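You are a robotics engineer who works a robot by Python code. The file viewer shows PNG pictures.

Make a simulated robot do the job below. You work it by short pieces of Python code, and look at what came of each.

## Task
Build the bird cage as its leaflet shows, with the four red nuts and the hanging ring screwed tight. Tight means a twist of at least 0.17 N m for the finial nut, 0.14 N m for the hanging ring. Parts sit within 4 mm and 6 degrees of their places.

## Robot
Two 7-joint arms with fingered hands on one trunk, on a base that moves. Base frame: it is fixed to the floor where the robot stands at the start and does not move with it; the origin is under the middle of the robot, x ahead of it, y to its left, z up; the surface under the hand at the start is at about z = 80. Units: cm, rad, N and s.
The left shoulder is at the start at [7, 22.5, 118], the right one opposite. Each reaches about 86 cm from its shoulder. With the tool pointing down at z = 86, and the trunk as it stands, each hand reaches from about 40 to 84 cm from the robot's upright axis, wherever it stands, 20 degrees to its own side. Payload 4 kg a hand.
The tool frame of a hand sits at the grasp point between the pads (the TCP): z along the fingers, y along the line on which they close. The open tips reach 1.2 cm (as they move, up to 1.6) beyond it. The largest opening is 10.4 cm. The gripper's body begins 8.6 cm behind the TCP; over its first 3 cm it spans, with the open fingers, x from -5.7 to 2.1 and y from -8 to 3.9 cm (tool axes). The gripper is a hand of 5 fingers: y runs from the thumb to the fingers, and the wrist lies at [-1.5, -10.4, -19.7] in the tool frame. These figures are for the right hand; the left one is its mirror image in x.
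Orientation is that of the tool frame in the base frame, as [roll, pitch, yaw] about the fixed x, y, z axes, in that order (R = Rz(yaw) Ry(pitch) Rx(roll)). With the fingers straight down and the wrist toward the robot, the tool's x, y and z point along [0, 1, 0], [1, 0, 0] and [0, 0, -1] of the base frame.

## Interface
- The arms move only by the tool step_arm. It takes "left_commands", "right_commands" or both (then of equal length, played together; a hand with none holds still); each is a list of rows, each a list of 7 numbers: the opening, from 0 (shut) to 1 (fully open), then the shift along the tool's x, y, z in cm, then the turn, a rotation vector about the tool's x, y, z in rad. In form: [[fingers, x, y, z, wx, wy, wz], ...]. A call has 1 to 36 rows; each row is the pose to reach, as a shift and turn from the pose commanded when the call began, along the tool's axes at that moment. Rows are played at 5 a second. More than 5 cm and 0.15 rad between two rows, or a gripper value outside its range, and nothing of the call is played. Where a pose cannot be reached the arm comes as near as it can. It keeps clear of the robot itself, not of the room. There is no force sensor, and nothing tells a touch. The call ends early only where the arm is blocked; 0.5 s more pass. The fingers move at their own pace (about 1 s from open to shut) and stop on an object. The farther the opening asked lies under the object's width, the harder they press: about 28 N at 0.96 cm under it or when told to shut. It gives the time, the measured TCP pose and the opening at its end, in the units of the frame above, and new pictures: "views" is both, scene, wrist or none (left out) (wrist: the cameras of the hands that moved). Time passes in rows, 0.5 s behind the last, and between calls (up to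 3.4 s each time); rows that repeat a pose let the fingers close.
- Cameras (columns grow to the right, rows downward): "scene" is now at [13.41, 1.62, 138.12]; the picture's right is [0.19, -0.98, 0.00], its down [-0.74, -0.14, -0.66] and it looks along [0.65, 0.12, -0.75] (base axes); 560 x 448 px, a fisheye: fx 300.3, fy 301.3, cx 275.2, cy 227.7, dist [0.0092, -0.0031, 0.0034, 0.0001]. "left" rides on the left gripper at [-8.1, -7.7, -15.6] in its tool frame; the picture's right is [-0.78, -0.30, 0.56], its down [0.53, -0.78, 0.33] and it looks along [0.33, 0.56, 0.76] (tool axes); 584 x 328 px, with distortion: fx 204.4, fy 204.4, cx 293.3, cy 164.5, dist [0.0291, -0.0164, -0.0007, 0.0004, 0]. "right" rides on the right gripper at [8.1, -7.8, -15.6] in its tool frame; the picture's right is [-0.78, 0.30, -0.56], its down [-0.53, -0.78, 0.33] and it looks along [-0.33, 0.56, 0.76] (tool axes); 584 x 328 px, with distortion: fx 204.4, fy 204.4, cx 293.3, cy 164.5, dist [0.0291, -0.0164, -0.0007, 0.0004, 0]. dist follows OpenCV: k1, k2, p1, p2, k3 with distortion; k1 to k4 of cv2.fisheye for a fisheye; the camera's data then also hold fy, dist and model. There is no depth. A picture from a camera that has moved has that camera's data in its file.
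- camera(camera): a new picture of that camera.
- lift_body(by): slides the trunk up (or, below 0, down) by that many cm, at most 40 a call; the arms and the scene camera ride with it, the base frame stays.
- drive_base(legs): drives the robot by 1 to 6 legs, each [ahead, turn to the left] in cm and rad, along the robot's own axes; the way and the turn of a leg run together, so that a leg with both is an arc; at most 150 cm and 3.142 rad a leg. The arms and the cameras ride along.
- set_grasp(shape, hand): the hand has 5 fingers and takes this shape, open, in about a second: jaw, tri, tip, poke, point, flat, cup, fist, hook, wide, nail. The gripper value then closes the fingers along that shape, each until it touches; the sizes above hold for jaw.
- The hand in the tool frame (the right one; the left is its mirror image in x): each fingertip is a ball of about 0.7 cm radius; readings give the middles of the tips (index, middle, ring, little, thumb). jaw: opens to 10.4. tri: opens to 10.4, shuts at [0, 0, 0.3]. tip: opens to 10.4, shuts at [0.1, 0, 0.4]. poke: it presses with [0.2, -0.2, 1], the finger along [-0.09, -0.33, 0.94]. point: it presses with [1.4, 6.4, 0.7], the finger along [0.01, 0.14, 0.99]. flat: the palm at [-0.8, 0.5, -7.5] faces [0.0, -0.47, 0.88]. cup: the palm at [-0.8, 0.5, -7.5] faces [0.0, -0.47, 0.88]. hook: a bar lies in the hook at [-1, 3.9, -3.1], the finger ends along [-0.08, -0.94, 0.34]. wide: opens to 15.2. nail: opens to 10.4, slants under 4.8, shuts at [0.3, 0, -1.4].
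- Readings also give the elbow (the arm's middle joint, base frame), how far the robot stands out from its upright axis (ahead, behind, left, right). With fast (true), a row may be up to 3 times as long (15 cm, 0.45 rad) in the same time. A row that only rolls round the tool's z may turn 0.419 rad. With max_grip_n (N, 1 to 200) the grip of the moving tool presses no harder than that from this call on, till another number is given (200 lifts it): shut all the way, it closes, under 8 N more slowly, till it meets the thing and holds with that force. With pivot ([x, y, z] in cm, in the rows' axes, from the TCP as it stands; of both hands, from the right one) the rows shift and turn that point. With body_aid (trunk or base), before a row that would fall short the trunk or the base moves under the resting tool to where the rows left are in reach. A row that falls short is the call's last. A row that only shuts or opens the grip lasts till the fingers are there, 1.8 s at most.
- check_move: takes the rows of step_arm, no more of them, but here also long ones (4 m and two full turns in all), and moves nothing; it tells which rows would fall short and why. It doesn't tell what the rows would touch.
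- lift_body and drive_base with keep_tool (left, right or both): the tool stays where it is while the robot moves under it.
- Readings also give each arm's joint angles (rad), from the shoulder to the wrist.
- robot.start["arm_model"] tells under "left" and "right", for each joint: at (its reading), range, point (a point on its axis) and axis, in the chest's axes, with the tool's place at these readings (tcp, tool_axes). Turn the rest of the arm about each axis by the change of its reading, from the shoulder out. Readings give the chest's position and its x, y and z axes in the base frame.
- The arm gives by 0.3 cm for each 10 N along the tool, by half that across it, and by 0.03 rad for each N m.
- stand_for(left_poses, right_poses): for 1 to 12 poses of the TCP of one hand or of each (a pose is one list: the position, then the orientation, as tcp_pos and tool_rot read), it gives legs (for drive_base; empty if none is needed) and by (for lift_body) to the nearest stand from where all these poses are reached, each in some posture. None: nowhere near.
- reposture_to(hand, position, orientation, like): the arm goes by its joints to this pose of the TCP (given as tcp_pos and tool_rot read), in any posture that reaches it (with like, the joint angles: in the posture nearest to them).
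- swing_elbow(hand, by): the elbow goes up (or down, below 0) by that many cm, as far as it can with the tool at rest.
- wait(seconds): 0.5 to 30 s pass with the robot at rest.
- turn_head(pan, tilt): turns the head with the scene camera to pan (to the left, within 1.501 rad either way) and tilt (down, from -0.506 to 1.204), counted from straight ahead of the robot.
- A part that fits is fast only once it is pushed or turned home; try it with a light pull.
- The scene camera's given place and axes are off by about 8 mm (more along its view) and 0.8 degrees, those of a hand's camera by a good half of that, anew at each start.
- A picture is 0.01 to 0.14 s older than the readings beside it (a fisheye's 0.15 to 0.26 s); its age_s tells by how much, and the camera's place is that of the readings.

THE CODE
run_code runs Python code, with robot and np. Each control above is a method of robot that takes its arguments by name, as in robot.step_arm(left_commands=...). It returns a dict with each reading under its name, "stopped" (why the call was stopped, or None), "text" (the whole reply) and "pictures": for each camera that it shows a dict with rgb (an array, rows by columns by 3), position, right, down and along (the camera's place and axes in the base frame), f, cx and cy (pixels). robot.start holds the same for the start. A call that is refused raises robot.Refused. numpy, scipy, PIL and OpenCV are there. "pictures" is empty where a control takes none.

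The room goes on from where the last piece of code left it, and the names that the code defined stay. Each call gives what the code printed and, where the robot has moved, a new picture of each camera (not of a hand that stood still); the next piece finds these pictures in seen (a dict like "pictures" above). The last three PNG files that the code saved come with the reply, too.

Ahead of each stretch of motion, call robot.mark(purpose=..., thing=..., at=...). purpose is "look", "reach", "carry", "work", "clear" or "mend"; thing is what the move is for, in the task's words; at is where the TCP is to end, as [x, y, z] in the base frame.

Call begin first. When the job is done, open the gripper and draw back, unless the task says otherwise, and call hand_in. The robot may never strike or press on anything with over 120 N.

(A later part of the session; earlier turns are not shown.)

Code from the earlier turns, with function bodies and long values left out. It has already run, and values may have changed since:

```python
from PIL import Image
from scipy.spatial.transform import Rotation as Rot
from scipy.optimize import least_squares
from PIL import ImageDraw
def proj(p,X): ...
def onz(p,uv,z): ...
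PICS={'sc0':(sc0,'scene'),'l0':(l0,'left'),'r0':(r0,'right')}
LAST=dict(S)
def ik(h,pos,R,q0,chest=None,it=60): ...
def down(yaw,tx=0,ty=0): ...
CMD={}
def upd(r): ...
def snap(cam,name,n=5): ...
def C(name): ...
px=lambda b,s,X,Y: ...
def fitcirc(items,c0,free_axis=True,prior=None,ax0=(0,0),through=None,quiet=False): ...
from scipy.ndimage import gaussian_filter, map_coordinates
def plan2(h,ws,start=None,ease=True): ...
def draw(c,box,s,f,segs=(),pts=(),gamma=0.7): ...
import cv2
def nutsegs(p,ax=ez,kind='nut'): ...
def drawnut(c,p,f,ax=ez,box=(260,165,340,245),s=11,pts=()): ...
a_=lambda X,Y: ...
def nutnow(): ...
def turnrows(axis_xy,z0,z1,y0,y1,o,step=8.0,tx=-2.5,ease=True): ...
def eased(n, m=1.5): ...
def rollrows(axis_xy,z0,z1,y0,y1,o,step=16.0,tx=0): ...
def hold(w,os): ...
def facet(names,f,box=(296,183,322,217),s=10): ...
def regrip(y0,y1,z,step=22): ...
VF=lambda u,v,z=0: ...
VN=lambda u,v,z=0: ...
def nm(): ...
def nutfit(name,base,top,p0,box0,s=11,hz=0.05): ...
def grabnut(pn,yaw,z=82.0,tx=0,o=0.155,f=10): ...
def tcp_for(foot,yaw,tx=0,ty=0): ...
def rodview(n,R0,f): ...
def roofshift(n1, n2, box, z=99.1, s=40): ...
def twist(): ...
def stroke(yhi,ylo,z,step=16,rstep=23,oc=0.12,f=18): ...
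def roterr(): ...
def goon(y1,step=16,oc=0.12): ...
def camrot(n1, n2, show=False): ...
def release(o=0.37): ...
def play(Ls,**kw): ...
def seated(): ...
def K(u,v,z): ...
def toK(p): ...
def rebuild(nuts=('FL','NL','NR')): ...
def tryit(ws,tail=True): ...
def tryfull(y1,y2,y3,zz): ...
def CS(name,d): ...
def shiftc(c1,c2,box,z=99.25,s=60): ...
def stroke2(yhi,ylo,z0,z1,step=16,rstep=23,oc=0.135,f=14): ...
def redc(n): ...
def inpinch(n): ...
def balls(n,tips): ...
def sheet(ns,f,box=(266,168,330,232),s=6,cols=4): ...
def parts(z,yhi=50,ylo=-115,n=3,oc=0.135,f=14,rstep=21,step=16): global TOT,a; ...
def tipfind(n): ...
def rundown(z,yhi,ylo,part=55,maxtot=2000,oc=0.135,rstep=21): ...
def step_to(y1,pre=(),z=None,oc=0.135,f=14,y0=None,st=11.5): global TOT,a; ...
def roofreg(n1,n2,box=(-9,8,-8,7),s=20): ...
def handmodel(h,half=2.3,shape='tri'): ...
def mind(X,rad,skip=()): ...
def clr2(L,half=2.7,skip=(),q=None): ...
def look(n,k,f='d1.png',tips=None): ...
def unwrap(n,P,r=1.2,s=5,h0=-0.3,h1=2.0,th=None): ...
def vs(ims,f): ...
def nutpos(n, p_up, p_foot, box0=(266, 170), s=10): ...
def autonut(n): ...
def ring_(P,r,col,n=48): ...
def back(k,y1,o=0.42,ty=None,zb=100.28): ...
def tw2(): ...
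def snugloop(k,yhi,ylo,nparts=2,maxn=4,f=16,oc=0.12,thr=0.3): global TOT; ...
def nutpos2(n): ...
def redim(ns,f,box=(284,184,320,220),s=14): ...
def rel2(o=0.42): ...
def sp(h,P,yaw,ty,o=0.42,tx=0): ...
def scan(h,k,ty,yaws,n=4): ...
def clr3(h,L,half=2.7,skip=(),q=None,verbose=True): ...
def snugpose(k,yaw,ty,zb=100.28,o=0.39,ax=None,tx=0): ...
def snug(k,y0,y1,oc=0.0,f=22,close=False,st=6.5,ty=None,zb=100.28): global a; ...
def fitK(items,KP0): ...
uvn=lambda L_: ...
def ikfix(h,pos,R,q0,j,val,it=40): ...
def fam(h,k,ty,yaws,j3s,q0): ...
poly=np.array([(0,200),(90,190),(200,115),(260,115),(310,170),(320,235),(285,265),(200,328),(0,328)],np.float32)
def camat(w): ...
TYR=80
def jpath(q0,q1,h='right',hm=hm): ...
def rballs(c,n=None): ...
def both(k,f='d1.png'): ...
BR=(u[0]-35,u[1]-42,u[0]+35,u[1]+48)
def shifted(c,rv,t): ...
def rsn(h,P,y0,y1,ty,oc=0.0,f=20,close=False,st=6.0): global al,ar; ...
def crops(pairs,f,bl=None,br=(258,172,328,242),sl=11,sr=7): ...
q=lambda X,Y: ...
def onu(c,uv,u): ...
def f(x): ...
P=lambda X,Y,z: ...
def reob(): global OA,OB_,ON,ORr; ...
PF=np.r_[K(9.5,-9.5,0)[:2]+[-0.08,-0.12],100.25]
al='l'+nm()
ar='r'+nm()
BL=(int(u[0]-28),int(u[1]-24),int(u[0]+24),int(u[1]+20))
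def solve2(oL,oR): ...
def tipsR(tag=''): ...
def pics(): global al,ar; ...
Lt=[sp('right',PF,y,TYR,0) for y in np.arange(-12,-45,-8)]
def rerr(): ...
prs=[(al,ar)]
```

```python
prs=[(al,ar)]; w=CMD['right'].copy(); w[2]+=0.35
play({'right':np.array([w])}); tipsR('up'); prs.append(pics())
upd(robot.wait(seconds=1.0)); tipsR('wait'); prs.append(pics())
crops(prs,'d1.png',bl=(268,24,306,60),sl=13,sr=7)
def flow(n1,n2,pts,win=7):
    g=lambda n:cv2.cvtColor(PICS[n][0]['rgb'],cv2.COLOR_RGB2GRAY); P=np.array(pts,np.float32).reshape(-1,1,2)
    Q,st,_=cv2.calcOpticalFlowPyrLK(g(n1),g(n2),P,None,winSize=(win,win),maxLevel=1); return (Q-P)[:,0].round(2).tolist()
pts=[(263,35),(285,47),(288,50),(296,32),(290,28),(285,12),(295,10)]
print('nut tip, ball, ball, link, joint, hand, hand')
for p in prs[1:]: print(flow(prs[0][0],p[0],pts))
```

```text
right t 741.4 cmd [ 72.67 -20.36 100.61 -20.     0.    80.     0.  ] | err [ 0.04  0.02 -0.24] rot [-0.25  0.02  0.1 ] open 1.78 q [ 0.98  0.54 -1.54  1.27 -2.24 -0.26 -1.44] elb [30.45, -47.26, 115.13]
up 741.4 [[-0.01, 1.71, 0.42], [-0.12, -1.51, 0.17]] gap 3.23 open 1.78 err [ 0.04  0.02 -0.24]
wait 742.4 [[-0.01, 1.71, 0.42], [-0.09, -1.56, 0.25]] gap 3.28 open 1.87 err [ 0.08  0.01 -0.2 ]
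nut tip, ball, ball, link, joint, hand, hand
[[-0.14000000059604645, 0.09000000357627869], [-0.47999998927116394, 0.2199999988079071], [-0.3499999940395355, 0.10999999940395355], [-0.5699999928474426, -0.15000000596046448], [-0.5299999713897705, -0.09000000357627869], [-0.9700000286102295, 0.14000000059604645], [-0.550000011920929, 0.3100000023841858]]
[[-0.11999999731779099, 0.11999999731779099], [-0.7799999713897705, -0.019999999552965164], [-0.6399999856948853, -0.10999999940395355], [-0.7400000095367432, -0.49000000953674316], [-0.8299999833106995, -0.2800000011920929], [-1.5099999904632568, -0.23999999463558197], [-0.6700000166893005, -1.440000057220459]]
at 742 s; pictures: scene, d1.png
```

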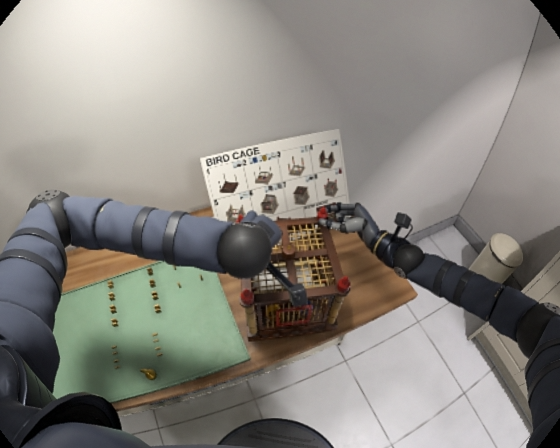

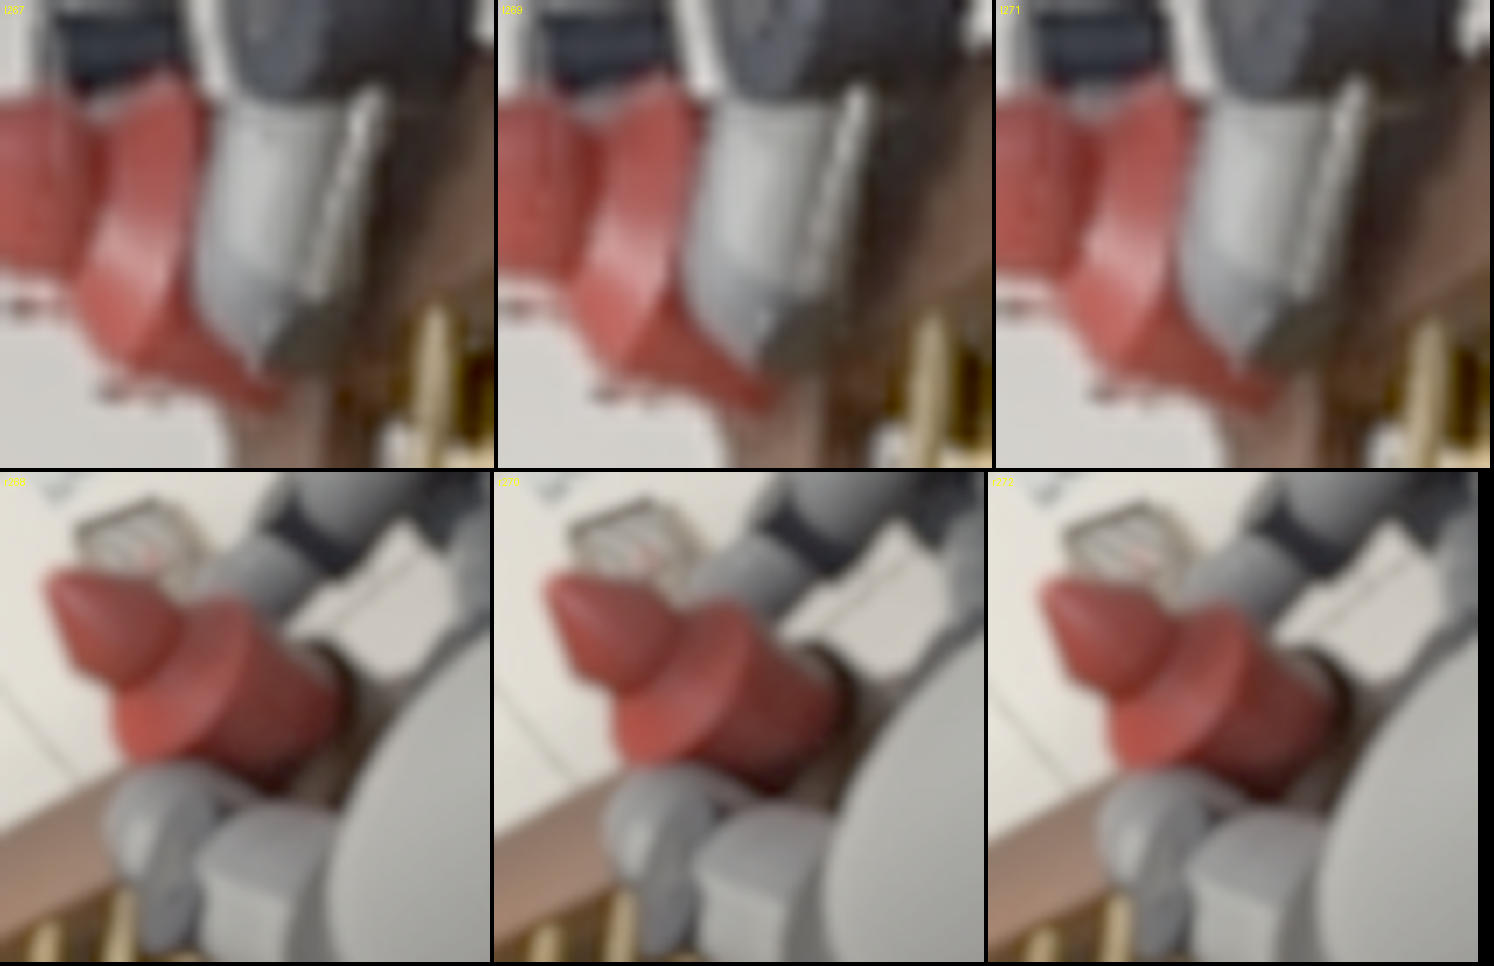

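```python
prs=[(al,ar)]; w=CMD['right'].copy(); w[2]+=0.4
play({'right':np.array([w])}); tipsR('up'); prs.append(pics())
upd(robot.wait(seconds=1.0)); tipsR('wait'); prs.append(pics())
crops(prs,'d1.png',bl=(258,24,306,60),sl=10,sr=7)
pts=[(263,35),(273,33),(285,47),(288,50),(296,32),(290,28),(285,12),(295,10),(310,60)]
print('nut tip, nut, ball, ball, link, joint, hand, hand, roof')
for p in prs[1:]: print([[round(x,2) for x in q] for q in flow(prs[0][0],p[0],pts)])
```

```text
right t 743.0 cmd [ 72.67 -20.36 101.01 -20.     0.    80.     0.  ] | err [ 0.13  0.12 -0.39] rot [-0.12  0.05 -0.07] open 1.82 q [ 0.99  0.55 -1.53  1.28 -2.24 -0.25 -1.45] elb [30.34, -47.3, 115.16]
up 743.0 [[0.06, 1.64, 0.33], [-0.23, -1.73, 0.33]] gap 3.38 open 1.82 err [ 0.13  0.12 -0.39]
wait 744.0 [[0.06, 1.64, 0.33], [-0.12, -1.69, 0.29]] gap 3.34 open 1.71 err [ 0.15  0.11 -0.35]
nut tip, nut, ball, ball, link, joint, hand, hand, roof
[[-1.38, 0.63], [-2.59, -0.24], [-1.59, -0.28], [-1.58, -0.09], [-1.78, 0.28], [-2.01, -0.22], [-2.36, -0.69], [-2.76, 1.19], [-0.91, 0.55]]
[[-1.45, 0.93], [-2.63, -0.5], [-2.69, 0.08], [-2.53, 0.22], [-2.66, 0.19], [-2.82, -0.43], [-2.94, -0.93], [-3.77, 2.52], [-1.11, 0.88]]
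at 744 s; pictures: scene, right, d1.png
```

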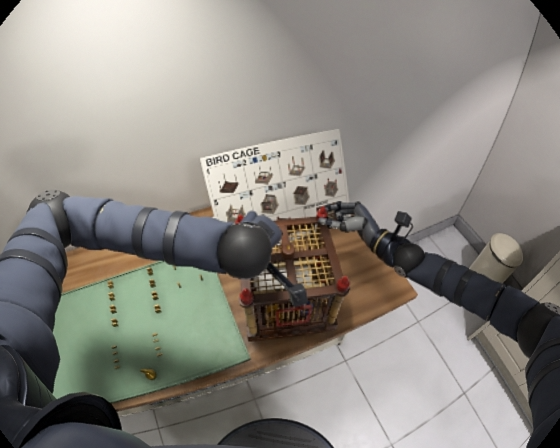

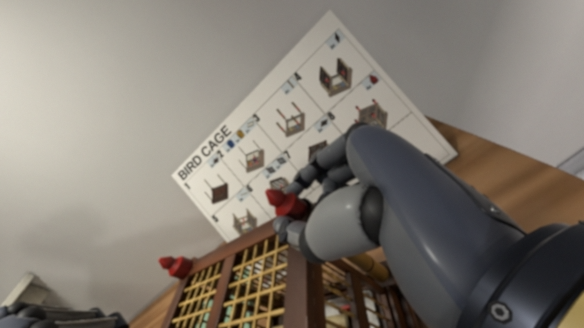

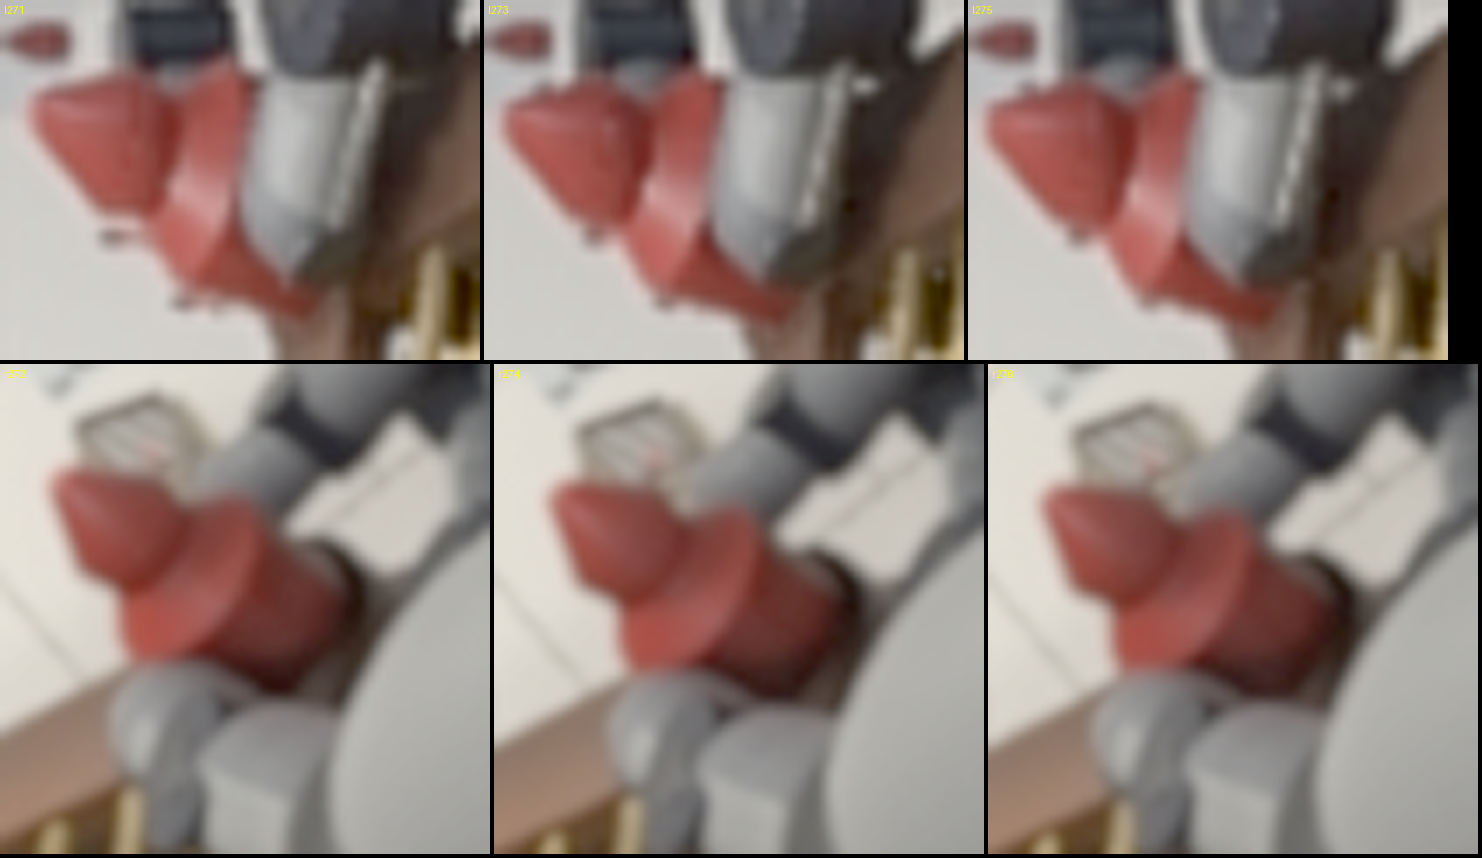

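```python
w=CMD['right'].copy(); w[2]=100.4
play({'right':np.array([np.r_[w[:2],100.65,w[3:]],w])}); tipsR('down')
hr=handmodel('right',2.9,'tip'); hl=handmodel('left',0.9,'tip')
def handgap(wl,wrs,hl=hl):
    XL=hl[:,:3]@down(*wl[3:6]).T+wl[:3]; m=99
    for wr in wrs:
        XR=hr[:,:3]@down(*wr[3:6]).T+wr[:3]; m=min(m,(np.linalg.norm(XL[:,None]-XR[None],axis=2)-hl[:,3][:,None]-hr[:,3][None]).min())
    return m
wrs=[sp('right',PF,y,TYR) for y in (-4,-24,-44)]; N_=K(9.5,-9.5,100.1); out=[]
for yaw in (-80,-95,-110,-125):
  for ty in (15,30,45):
    for du in (-4,-1,2):
      for dv in (3,0,-3):
        for z in (106,108):
            w=np.r_[K(9.5+du,-9.5+dv,z),yaw,0,ty,0.03]; c=camat(w); u=proj(c,N_[None])[0]
            if not(15<u[0]<570 and 18<u[1]<310) or cv2.pointPolygonTest(poly,(float(u[0]),float(u[1])),True)>-16: continue
            d=toK(c['position'])-toK(N_); az=np.degrees(np.arctan2(d[1],d[0])); el=np.degrees(np.arcsin(d[2]/np.linalg.norm(d)))
            g=handgap(w,wrs)
            if g>2.5: out.append((np.linalg.norm(d),yaw,ty,du,dv,z,round(az),round(el),u.round(0).tolist(),round(g,1)))
for o in sorted(out)[:25]:
    w=np.r_[K(9.5+o[3],-9.5+o[4],o[5]),o[1],0,o[2],0.03]; q,e,er,mg=ik('left',w[:3],down(*w[3:6]),LAST['left_joint angles']); print(np.round(o[0],1),o[1:],'j6',q[5].round(2),round(mg,2))
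```

```text
right t 744.7 cmd [ 72.67 -20.36 100.4  -20.     0.    80.     0.  ] | err [0.11 0.03 0.05] rot [ 0.02 -0.25  0.06] open 1.72 q [ 0.98  0.54 -1.54  1.26 -2.25 -0.27 -1.44] elb [30.73, -47.17, 114.88]
down 744.7 [[0.06, 1.64, 0.33], [-0.05, -1.68, 0.32]] gap 3.32 open 1.72 err [0.11 0.03 0.05]
18.7 (-125, 45, 2, -3, 106, 118, 37, [373.0, 183.0], np.float64(2.7)) j6 0.23 0.3
18.7 (-110, 45, 2, -3, 106, 136, 37, [375.0, 194.0], np.float64(2.6)) j6 -0.49 0.86
19.0 (-95, 45, 2, -3, 106, 155, 37, [376.0, 205.0], np.float64(2.5)) j6 -0.75 0.8
19.5 (-80, 45, 2, -3, 106, 172, 36, [375.0, 215.0], np.float64(2.5)) j6 -1.01 0.7
20.0 (-125, 45, 2, -3, 108, 118, 42, [392.0, 179.0], np.float64(4.4)) j6 0.25 0.29
20.0 (-125, 45, -1, -3, 106, 127, 35, [371.0, 215.0], np.float64(2.8)) j6 0.14 0.25
20.0 (-110, 45, 2, -3, 108, 136, 42, [395.0, 190.0], np.float64(4.4)) j6 -0.53 0.87
20.1 (-80, 45, 2, 0, 106, 162, 35, [360.0, 183.0], np.float64(3.6)) j6 -1.01 0.8
20.2 (-95, 45, 2, 0, 106, 145, 34, [358.0, 179.0], np.float64(3.7)) j6 -0.74 0.89
20.3 (-95, 45, 2, -3, 108, 155, 41, [395.0, 201.0], np.float64(4.4)) j6 -0.78 0.81
20.3 (-110, 30, 2, -3, 106, 133, 50, [372.0, 202.0], np.float64(2.6)) j6 -0.78 0.77
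20.3 (-125, 30, 2, -3, 106, 114, 50, [371.0, 192.0], np.float64(2.7)) j6 -0.96 0.72
20.5 (-95, 30, 2, -3, 106, 152, 49, [372.0, 212.0], np.float64(2.5)) j6 -0.79 0.76
20.5 (-110, 45, 2, 0, 106, 129, 34, [355.0, 175.0], np.float64(3.7)) j6 -0.47 0.93
20.6 (-110, 45, -1, -3, 106, 143, 33, [368.0, 220.0], np.float64(2.8)) j6 -0.54 0.88
20.7 (-80, 45, 2, -3, 108, 172, 40, [394.0, 210.0], np.float64(2.9)) j6 -1.03 0.71
20.9 (-125, 45, 2, 0, 106, 113, 33, [352.0, 173.0], np.float64(3.8)) j6 0.23 0.3
21.0 (-80, 45, 2, 3, 106, 153, 33, [348.0, 156.0], np.float64(4.5)) j6 -1.0 0.81
21.2 (-125, 45, -1, -3, 108, 127, 39, [389.0, 210.0], np.float64(4.5)) j6 0.16 0.23
21.3 (-80, 45, 2, 0, 108, 162, 39, [378.0, 180.0], np.float64(5.5)) j6 -1.03 0.8
21.3 (-125, 30, -1, -3, 106, 125, 47, [364.0, 222.0], np.float64(2.8)) j6 -0.9 0.78
21.3 (-95, 45, -1, -3, 106, 159, 32, [363.0, 223.0], np.float64(2.8)) j6 -0.82 0.81
21.4 (-80, 30, 2, 0, 106, 159, 46, [357.0, 192.0], np.float64(3.6)) j6 -0.94 0.8
21.4 (-95, 45, 2, 0, 108, 145, 39, [375.0, 175.0], np.float64(5.5)) j6 -0.77 0.87
21.6 (-95, 30, 2, 0, 106, 142, 46, [354.0, 187.0], np.float64(3.6)) j6 -0.79 0.85
at 745 s; pictures: scene
```

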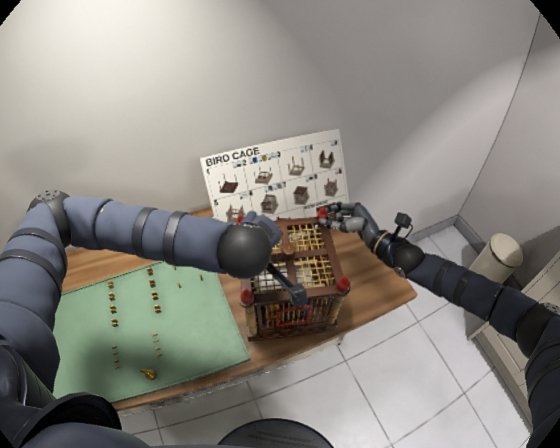

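```python
wv=np.r_[K(11.3,-9.5,106.6),-112,0,40,0.03]
Ll=plan2('left',[dict(d=[0.8,-0.5,4.5],yaw=-47,n=2),dict(p=wv[:3],yaw=-112,ty=40)]); clr3('left',Ll,0.9)
PF=np.array([72.76,-20.06,100.3])
Lr=hold(CMD['right'],[0.42])+[sp('right',PF,y,TYR,0.42) for y in (-14,-8,-2)]; print(len(Ll),min(handgap(w,wrs) for w in Ll))
robot.mark(purpose='look',thing='red nut',at=list(wv[:3].round(2)))
play({'left':np.array(Ll),'right':np.array(Lr)}); p0=pics(); print(p0)
c=C(al); u=proj(c,K(9.5,-9.5,100.35)[None])[0].round().astype(int); BL=(int(u[0]-28),int(u[1]-28),int(u[0]+28),int(u[1]+28)); print(BL)
redim([al],'d1.png',box=BL,s=11); draw(C(ar),BR,11,'d2.png',[],[],gamma=0.6)
```

```text
worst (4.09, 'nutFR', 11, [-0.4, 2.0, -2.2]) margin 0.31 ikerr 0.0 j6 [-1.6 -1.4 -1.2 -1.  -0.7 -0.5] dq 0.35 wrist-sh 33 q [ 1.48  0.52 -1.7   1.51  1.42 -0.48 -0.85] elb [ 58.  23. 128.]
12 4.317130106229491
left t 747.6 cmd [  74.68  -19.84  106.6  -112.      0.     40.      0.03] | err [-0.02 -0.16 -0.06] rot [ 0.12 -0.23 -0.  ] open 0.34 q [ 1.64  0.48 -1.94  1.5   1.53 -0.34 -0.81] elb [57.9, 21.64, 132.55]
right t 747.6 cmd [ 72.75 -20.42 100.31  -2.     0.    80.     0.42] | err [0.01 0.   0.02] rot [-0.07 -0.03 -0.02] open 4.3 q [ 1.25  0.38 -2.02  0.9  -2.48 -0.75 -0.91] elb [36.68, -44.47, 120.24]
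('l277', 'r278')
(330, 150, 386, 206)
at 748 s; pictures: scene, right, left, d1.png, d2.png
```

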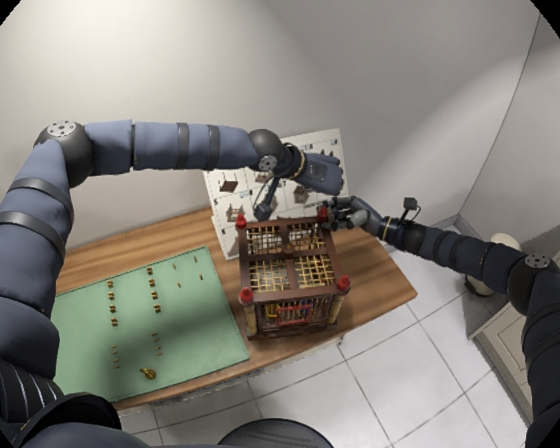

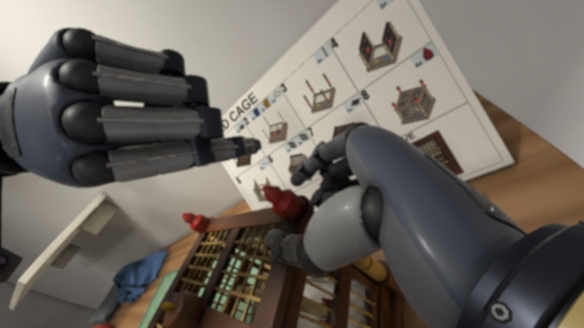

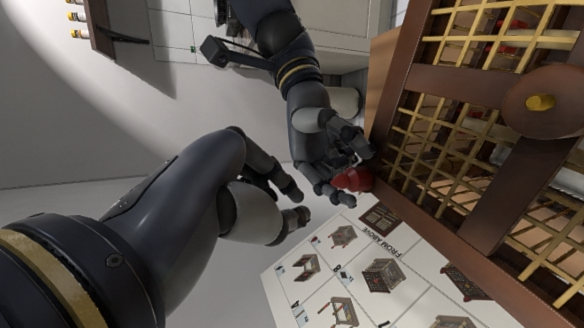

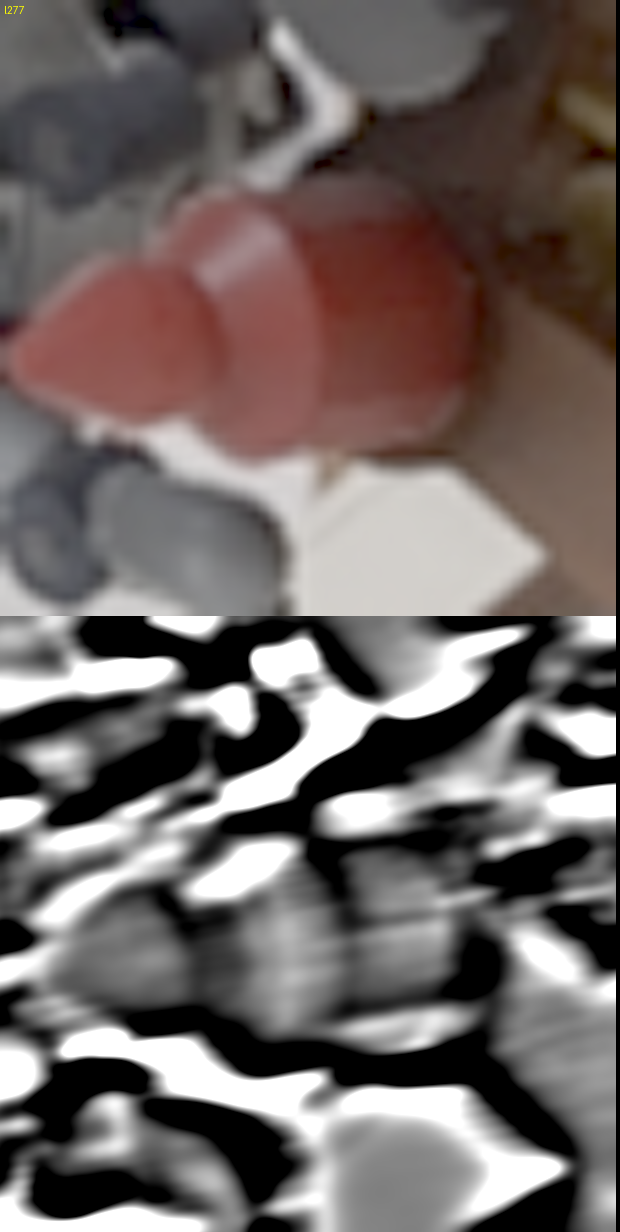

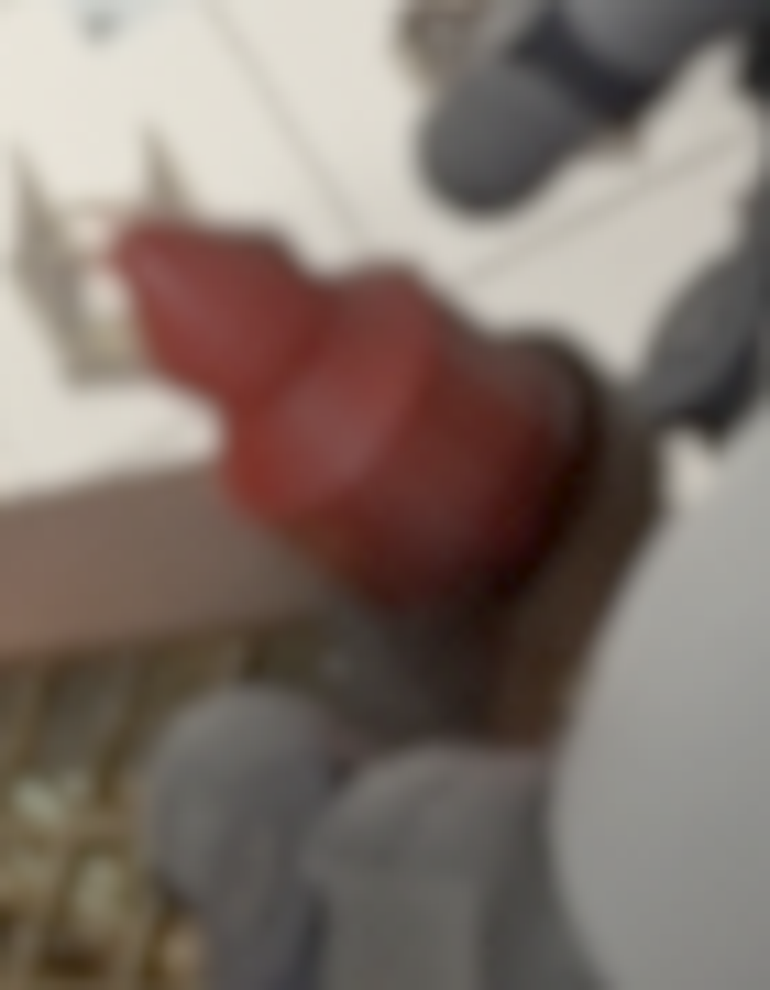

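```python
def avgpic(k=4):
    ims=[]
    for i in range(k): ims.append(robot.camera(camera='left')['pictures']['left']['rgb'].astype(np.float32))
    return np.mean(ims,0)
def prof(im,P,c,hs=(0.25,1.3),r=1.2):
    d=c['position']-P; t0=np.degrees(np.arctan2(d[1],d[0])); ts=np.arange(np.round(t0)-62,np.round(t0)+62,0.5); H=np.linspace(*hs,22); Tg,Hg=np.meshgrid(np.radians(ts),H)
    uv=proj(c,np.c_[P[0]+r*np.cos(Tg).ravel(),P[1]+r*np.sin(Tg).ravel(),P[2]+Hg.ravel()])
    g=map_coordinates(im.sum(2),[uv[:,1],uv[:,0]],order=3).reshape(Tg.shape).mean(0); from scipy.ndimage import gaussian_filter1d as gf
    return ts,(g-gf(g,12))/gf(g,12)
def plotp(items,f,sc=1400):
    W=Image.new('RGB',(1000,130*len(items)),'white'); D=ImageDraw.Draw(W)
    for i,(n,ts,g) in enumerate(items):
        y0=130*i+65
        for t in range(int(np.ceil(items[0][1][0]/10)*10),int(items[0][1][-1]),10): x=(t-items[0][1][0])*8; D.line([(x,y0-60),(x,y0+60)],fill=(220,220,220)); D.text((x+2,y0-62),str(t),fill='gray')
        D.line([((t-items[0][1][0])*8,y0-np.clip(v*sc,-62,62)) for t,v in zip(ts,g)],fill='red',width=2); D.text((3,y0-40),n,fill='blue')
    W.save(f)
cL=C(al); uvn=lambda L_:np.array([px(BL[:2],11,*q) for q in L_])
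PN_=fitcirc([(cL,uvn([(425,195),(462,245),(480,305),(476,370),(452,420),(415,447)]),0,1.22),(cL,uvn([(215,185),(268,205),(305,260),(320,330),(315,400),(290,448),(245,462),(200,432)]),1.6,1.22)],K(9.5,-9.5,99.35),free_axis=False,prior=np.array([1,1,0.1]))[0]
A0=avgpic(); PR=[('before',)+prof(A0,PN_,cL)]
robot.mark(purpose='work',thing='red nut',at=list(PF.round(2)))
play({'right':np.array(hold(CMD['right'],[0.0])+[sp('right',PF,y,TYR,0) for y in (-10,-18,-26)])},max_grip_n=14); tipsR('turn'); p1=pics(); print(rerr())
A1=avgpic(); PR.append(('after 24',)+prof(A1,PN_,cL)); plotp(PR,'d1.png')
redim([p0[0],p1[0]],'d2.png',box=BL,s=9)
```

```text
fit [ 73.01 -20.04  99.47] axis [  0.   0. 100.] rms 0.3530858537405557
right t 749.8 cmd [ 72.6  -20.39 100.31 -26.     0.    80.     0.  ] | err [-0.04  0.24 -0.03] rot [-0.31  0.19  0.14] open 2.05 q [ 0.77  0.53 -1.23  1.35 -2.06 -0.09 -1.82] elb [27.32, -45.83, 111.06]
turn 749.8 [[-0.02, 1.82, 0.46], [-0.03, -1.46, 0.19]] gap 3.29 open 2.05 err [-0.04  0.24 -0.03]
[-0.31  0.19  0.14]
at 750 s; pictures: scene, right, d1.png, d2.png
```

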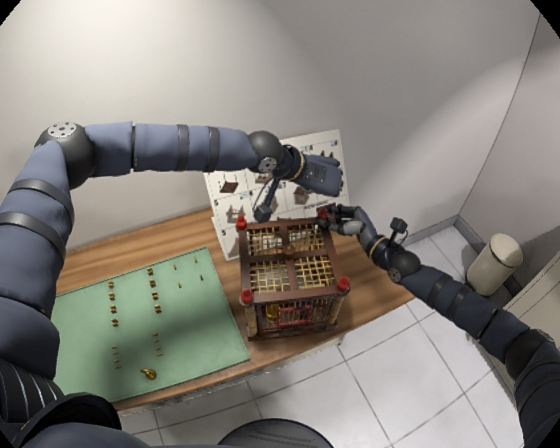

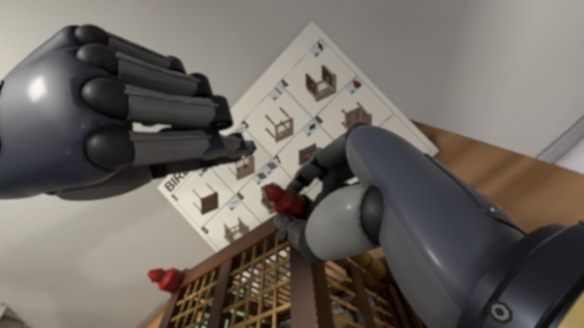

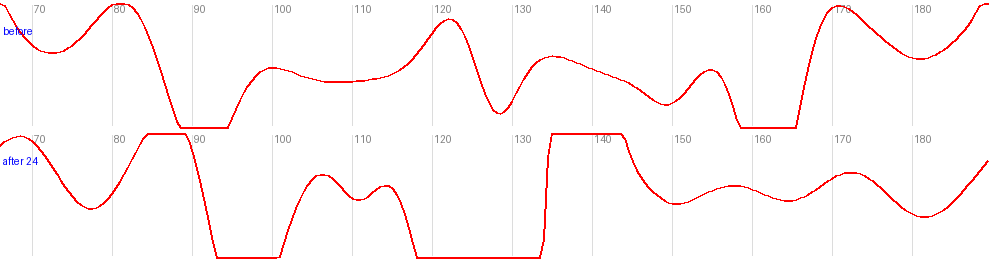

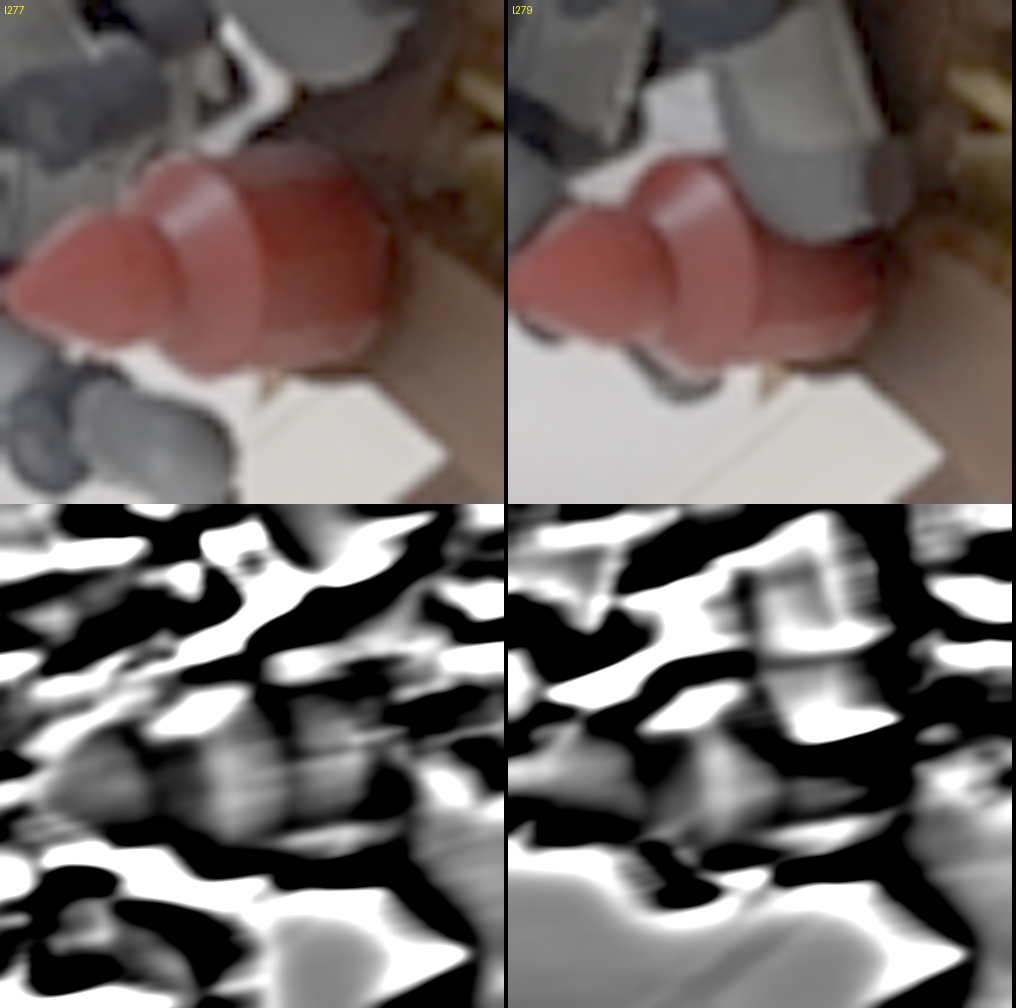

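```python
play({'right':np.array(hold(CMD['right'],[0.42]))}); tipsR('open'); p2=pics(); print(rerr())
def rot2(n1,n2,mask=None,cam=C):
    # camera rotation between two pictures of one resting pose: 5-DoF epipolar-free fit with rough depths (leaflet, cage, far)
    c1=C(n1); g=lambda n:cv2.createCLAHE(2.0,(4,4)).apply(cv2.cvtColor(PICS[n][0]['rgb'],cv2.COLOR_RGB2GRAY)); a_,b_=g(n1),g(n2)
    P=cv2.goodFeaturesToTrack(a_,300,0.01,6,mask=mask); Q,st,_=cv2.calcOpticalFlowPyrLK(a_,b_,P,None,winSize=(17,17),maxLevel=2); P2,_,_=cv2.calcOpticalFlowPyrLK(b_,a_,Q,None,winSize=(17,17),maxLevel=2)
    ok=(st[:,0]==1)&(np.linalg.norm(P2-P,axis=2)[:,0]<0.1); return P[ok,0],Q[ok,0]
Pa,Pb=rot2(p1[1],p2[1]); im=cv2.resize(PICS[p1[1]][0]['rgb'],None,fx=2,fy=2)
for p_,q_ in zip(Pa,Pb): cv2.arrowedLine(im,tuple((p_*2).astype(int)),tuple((p_*2+(q_-p_)*30).astype(int)),(0,255,0),1,tipLength=0.2)
Image.fromarray(im).save('d3.png')
A2=avgpic(); PR.append(('open',)+prof(A2,PN_,cL)); plotp(PR,'d1.png')
redim([p0[0],p2[0]],'d2.png',box=BL,s=9)
```

```text
right t 751.2 cmd [ 72.6  -20.39 100.31 -26.     0.    80.     0.42] | err [-0.12 -0.07 -0.07] rot [-0.14  0.01  0.03] open 4.32 q [ 0.77  0.53 -1.22  1.35 -2.07 -0.1  -1.82] elb [27.26, -45.63, 110.61]
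open 751.2 [[0.0, 2.88, 0.38], [-0.12, -2.92, 0.18]] gap 5.8 open 4.32 err [-0.12 -0.07 -0.07]
[-0.14  0.01  0.03]
at 751 s; pictures: scene, right, d3.png, d1.png, d2.png
```

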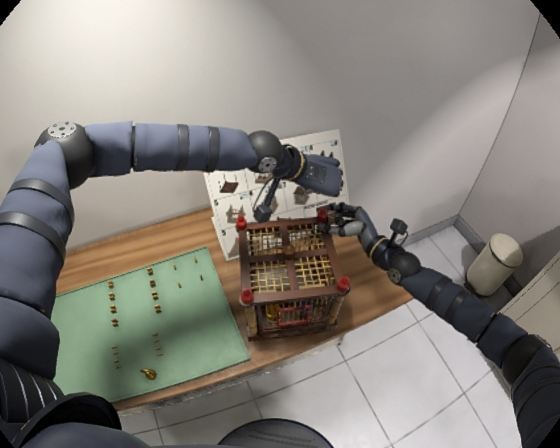

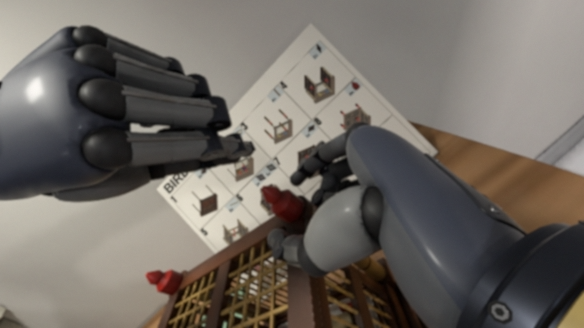

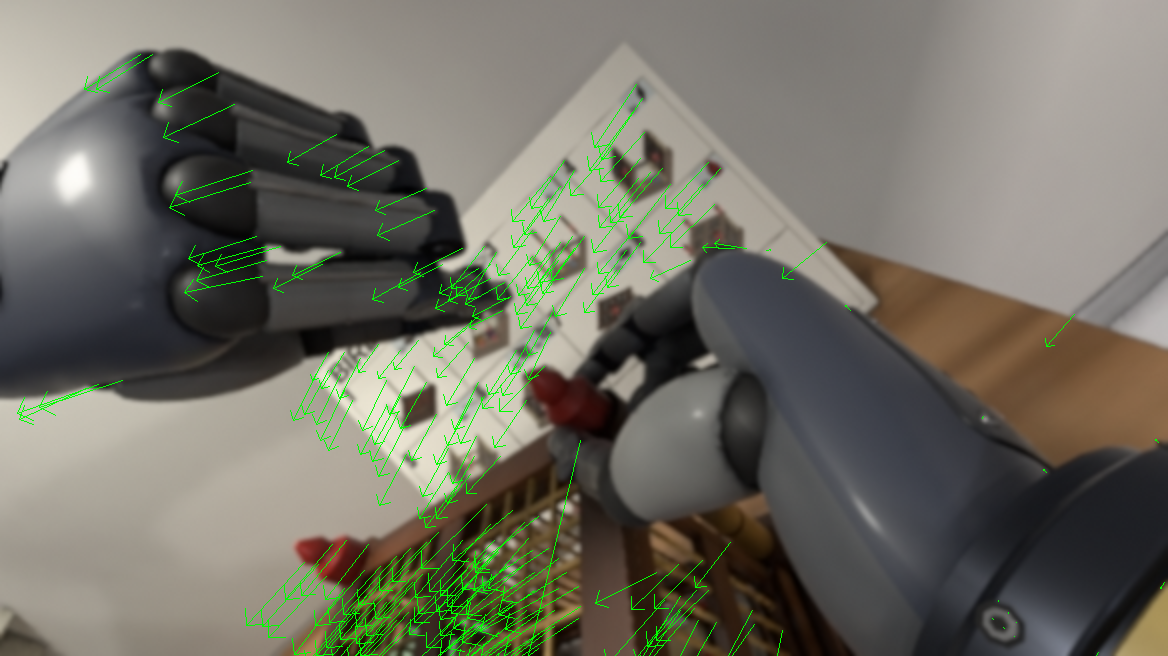

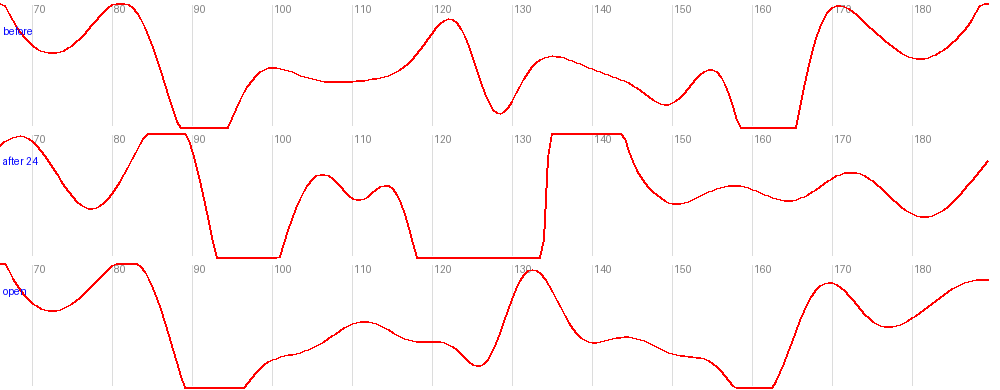

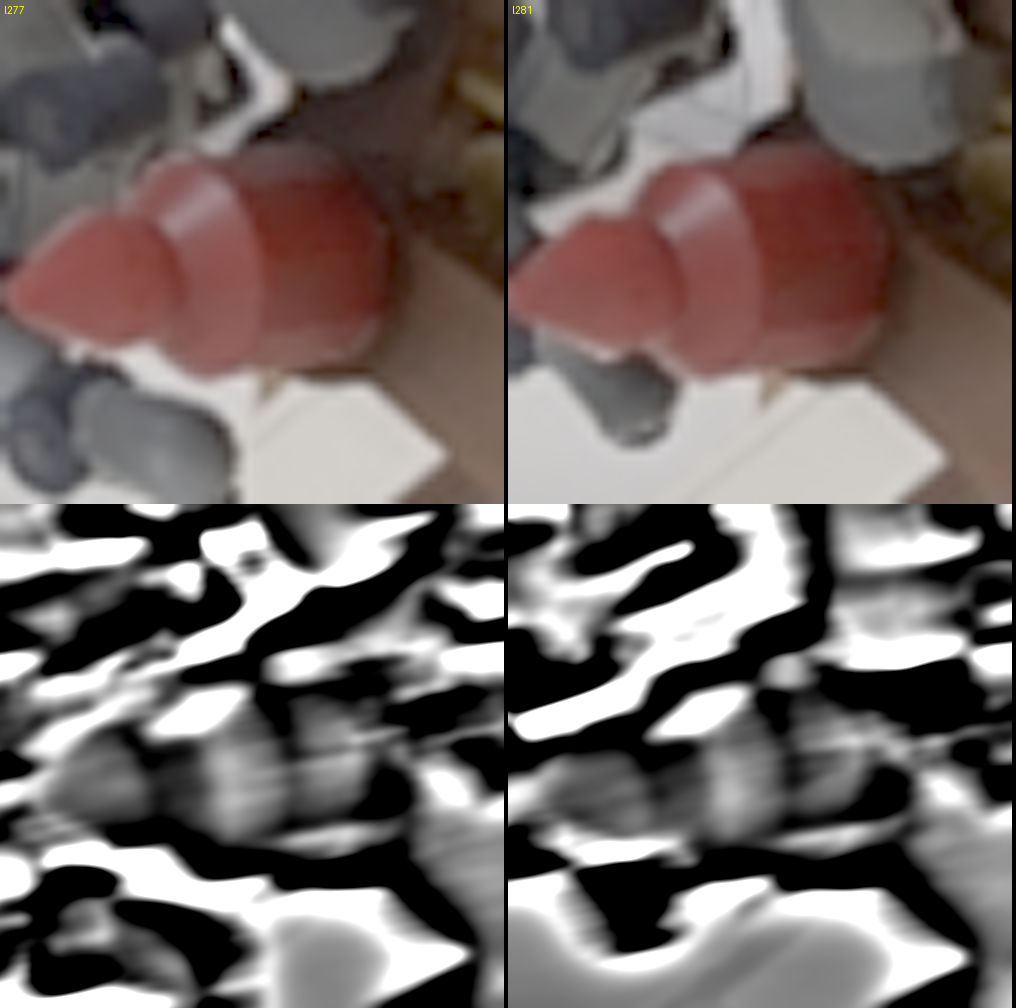

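```python
PF2=PF+[0,-0.08,-0.08]
Lr=[sp('right',PF2,y,TYR,0.4) for y in (-18,-10,-4)]; Lr+=hold(Lr[-1],[0.0,0.0])
play({'right':np.array(Lr)},max_grip_n=4); tipsR('4N'); q0=pics()
w=CMD['right'].copy(); play({'right':np.array([np.r_[w[:2],w[2]+0.4,w[3:]],np.r_[w[:2],w[2]+0.75,w[3:]]])}); tipsR('up'); q1=pics()
pts=[(332,182),(345,185),(353,170),(372,181),(400,200),(420,160),(540,103),(378,200)]
print('nut tip, onion, cone, foot, roof, roof, stud, leaflet'); print([[round(x,2) for x in q] for q in flow(q0[0],q1[0],pts,9)])
crops([q0,q1],'d1.png',bl=(325,135,395,210),sl=8,sr=7)
```

```text
right t 754.1 cmd [ 72.73 -20.5  100.23  -4.     0.    80.     0.  ] | err [ 0.06 -0.2   0.02] rot [ 0.21 -0.05 -0.14] open 1.05 q [ 1.26  0.38 -2.05  0.93 -2.38 -0.73 -0.98] elb [36.74, -44.19, 120.94]
4N 754.1 [[0.06, 1.28, 0.46], [0.02, -1.7, 0.3]] gap 2.98 open 1.05 err [ 0.06 -0.2   0.02]
right t 754.8 cmd [ 72.73 -20.5  100.98  -4.     0.    80.     0.  ] | err [ 0.09 -0.2  -0.33] rot [ 0.05  0.12 -0.15] open 1.05 q [ 1.27  0.39 -2.06  0.95 -2.38 -0.72 -0.98] elb [36.47, -44.71, 120.74]
up 754.8 [[0.01, 1.35, 0.51], [-0.08, -1.71, 0.33]] gap 3.07 open 1.05 err [ 0.09 -0.2  -0.33]
nut tip, onion, cone, foot, roof, roof, stud, leaflet
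[[-4.17, 0.05], [0.33, 0.38], [0.15, 0.48], [-0.57, 1.13], [0.52, 0.81], [0.24, -0.0], [1.21, -1.02], [-0.12, -0.03]]
at 755 s; pictures: scene, right, d1.png
```

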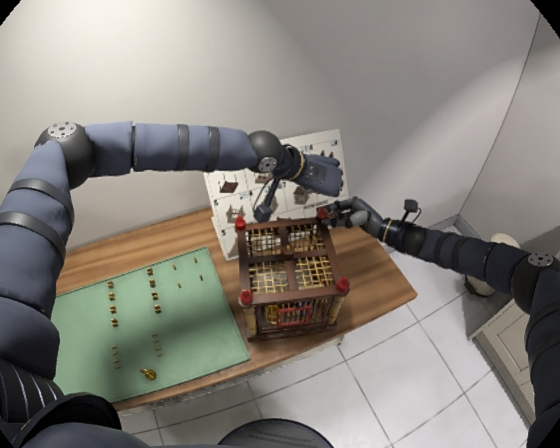

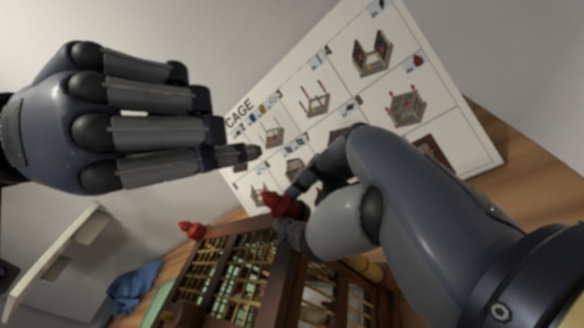

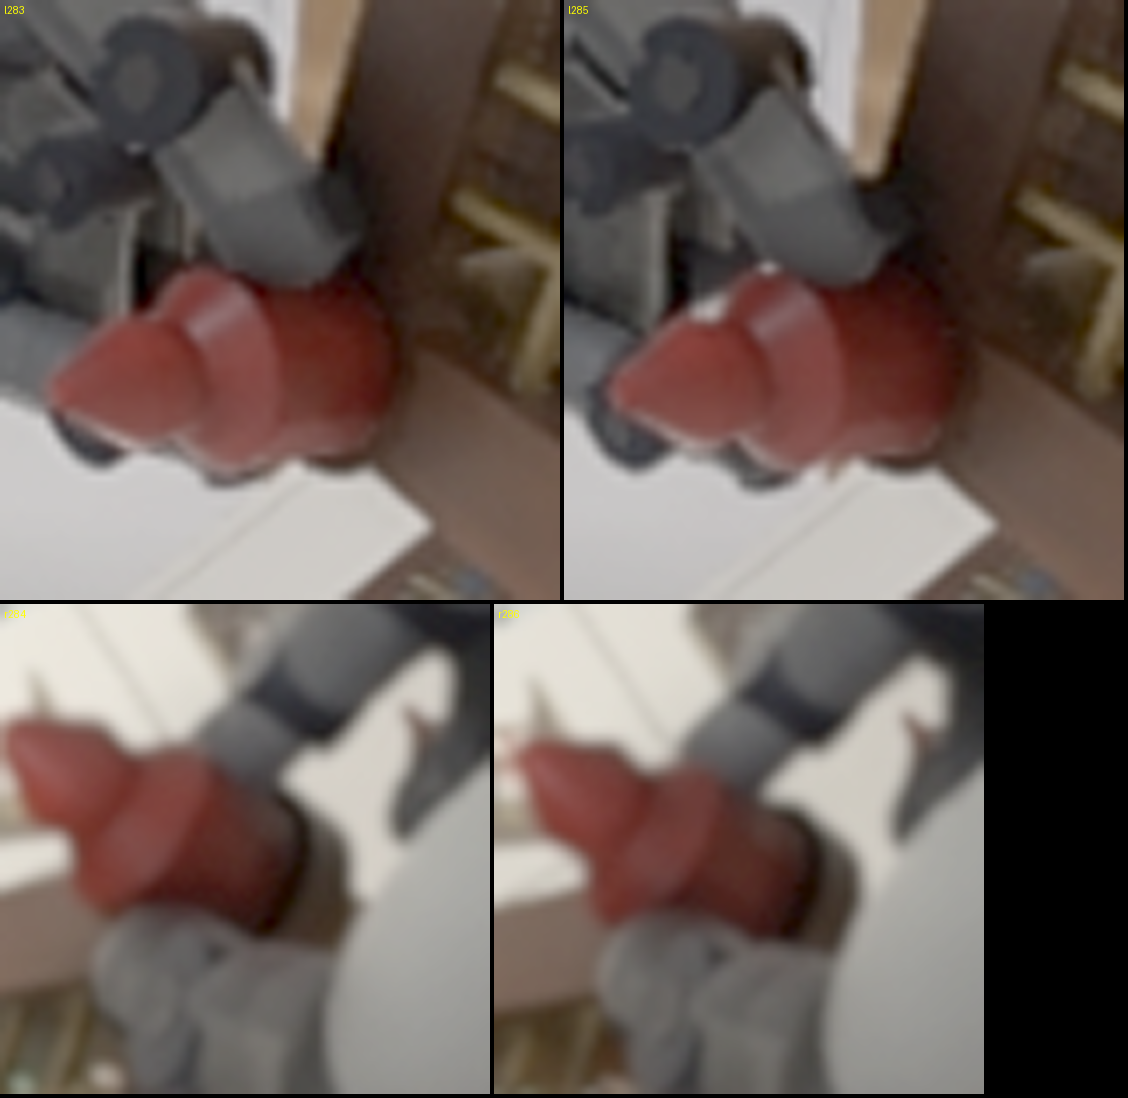

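```python
def nutinR(n,ring,z):
    # nut's top-ring centre in the right tool frame from the right picture, with its height known; calibrated on r260
    c=C(n); rd=PICS[n][0]['read']; p=np.array(rd['right_tcp_pos']); R=Rot.from_euler('xyz',rd['right_tool_rot']).as_matrix()
    P=onz(c,np.array(ring),z); P[2]=p[2]; return (R.T@(P-p)).round(2),P.round(2)
ims=[]
for n in ('r260','r264','r266','r278','r280','r282','r284','r286'):
    im=PICS[n][0]['rgb'][166:246,253:323]; I=Image.fromarray(cv2.resize((255*(im/255.)**0.5).astype(np.uint8),None,fx=5,fy=5,interpolation=cv2.INTER_CUBIC)); D=ImageDraw.Draw(I); D.text((3,3),n,fill='yellow')
    for x in range(0,350,50): D.line([(x,0),(x,400)],fill=(0,255,255),width=1) if x==150 else None
    D.line([(0,180),(350,180)],fill=(0,255,255)); ims.append(I); rd=PICS[n][0]['read']; print(n,rd['right_tcp_pos'],rd['right_fingertips'][0],rd['right_fingertips'][4],rd['right_fingertips'][1])
W=Image.new('RGB',(1400,800))
for i,I in enumerate(ims): W.paste(I,((i%4)*350,(i//4)*400))
W.save('d1.png')
crops([p0,p2,q0],'d2.png',bl=(325,125,395,215),sl=7,sr=1)
```

```text
r260 [72.71, -20.52, 100.09] [-0.05, 3.02, 0.42] [0.03, -3.12, 0.27] [-0.89, -0.41, -4.69]
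r264 [72.75, -20.55, 100.07] [0.07, 1.64, 0.38] [0.02, -1.83, 0.34] [-0.84, -0.33, -5.39]
r266 [72.66, -20.24, 100.25] [-0.01, 1.71, 0.42] [-0.06, -1.48, 0.25] [-0.79, -0.14, -5.85]
r278 [72.76, -20.42, 100.33] [-0.12, 2.9, 0.43] [-0.02, -2.95, 0.3] [-0.81, -0.36, -4.65]
r280 [72.56, -20.15, 100.28] [-0.02, 1.82, 0.46] [-0.03, -1.46, 0.19] [-0.79, -0.33, -5.48]
r282 [72.48, -20.46, 100.24] [0.0, 2.88, 0.38] [-0.12, -2.92, 0.18] [-0.89, -0.42, -4.85]
r284 [72.79, -20.7, 100.25] [0.06, 1.28, 0.46] [0.02, -1.7, 0.3] [-0.93, -0.28, -5.29]
r286 [72.82, -20.7, 100.65] [0.01, 1.35, 0.51] [-0.08, -1.71, 0.33] [-0.89, -0.26, -5.47]
at 755 s; pictures: d1.png, d2.png
```

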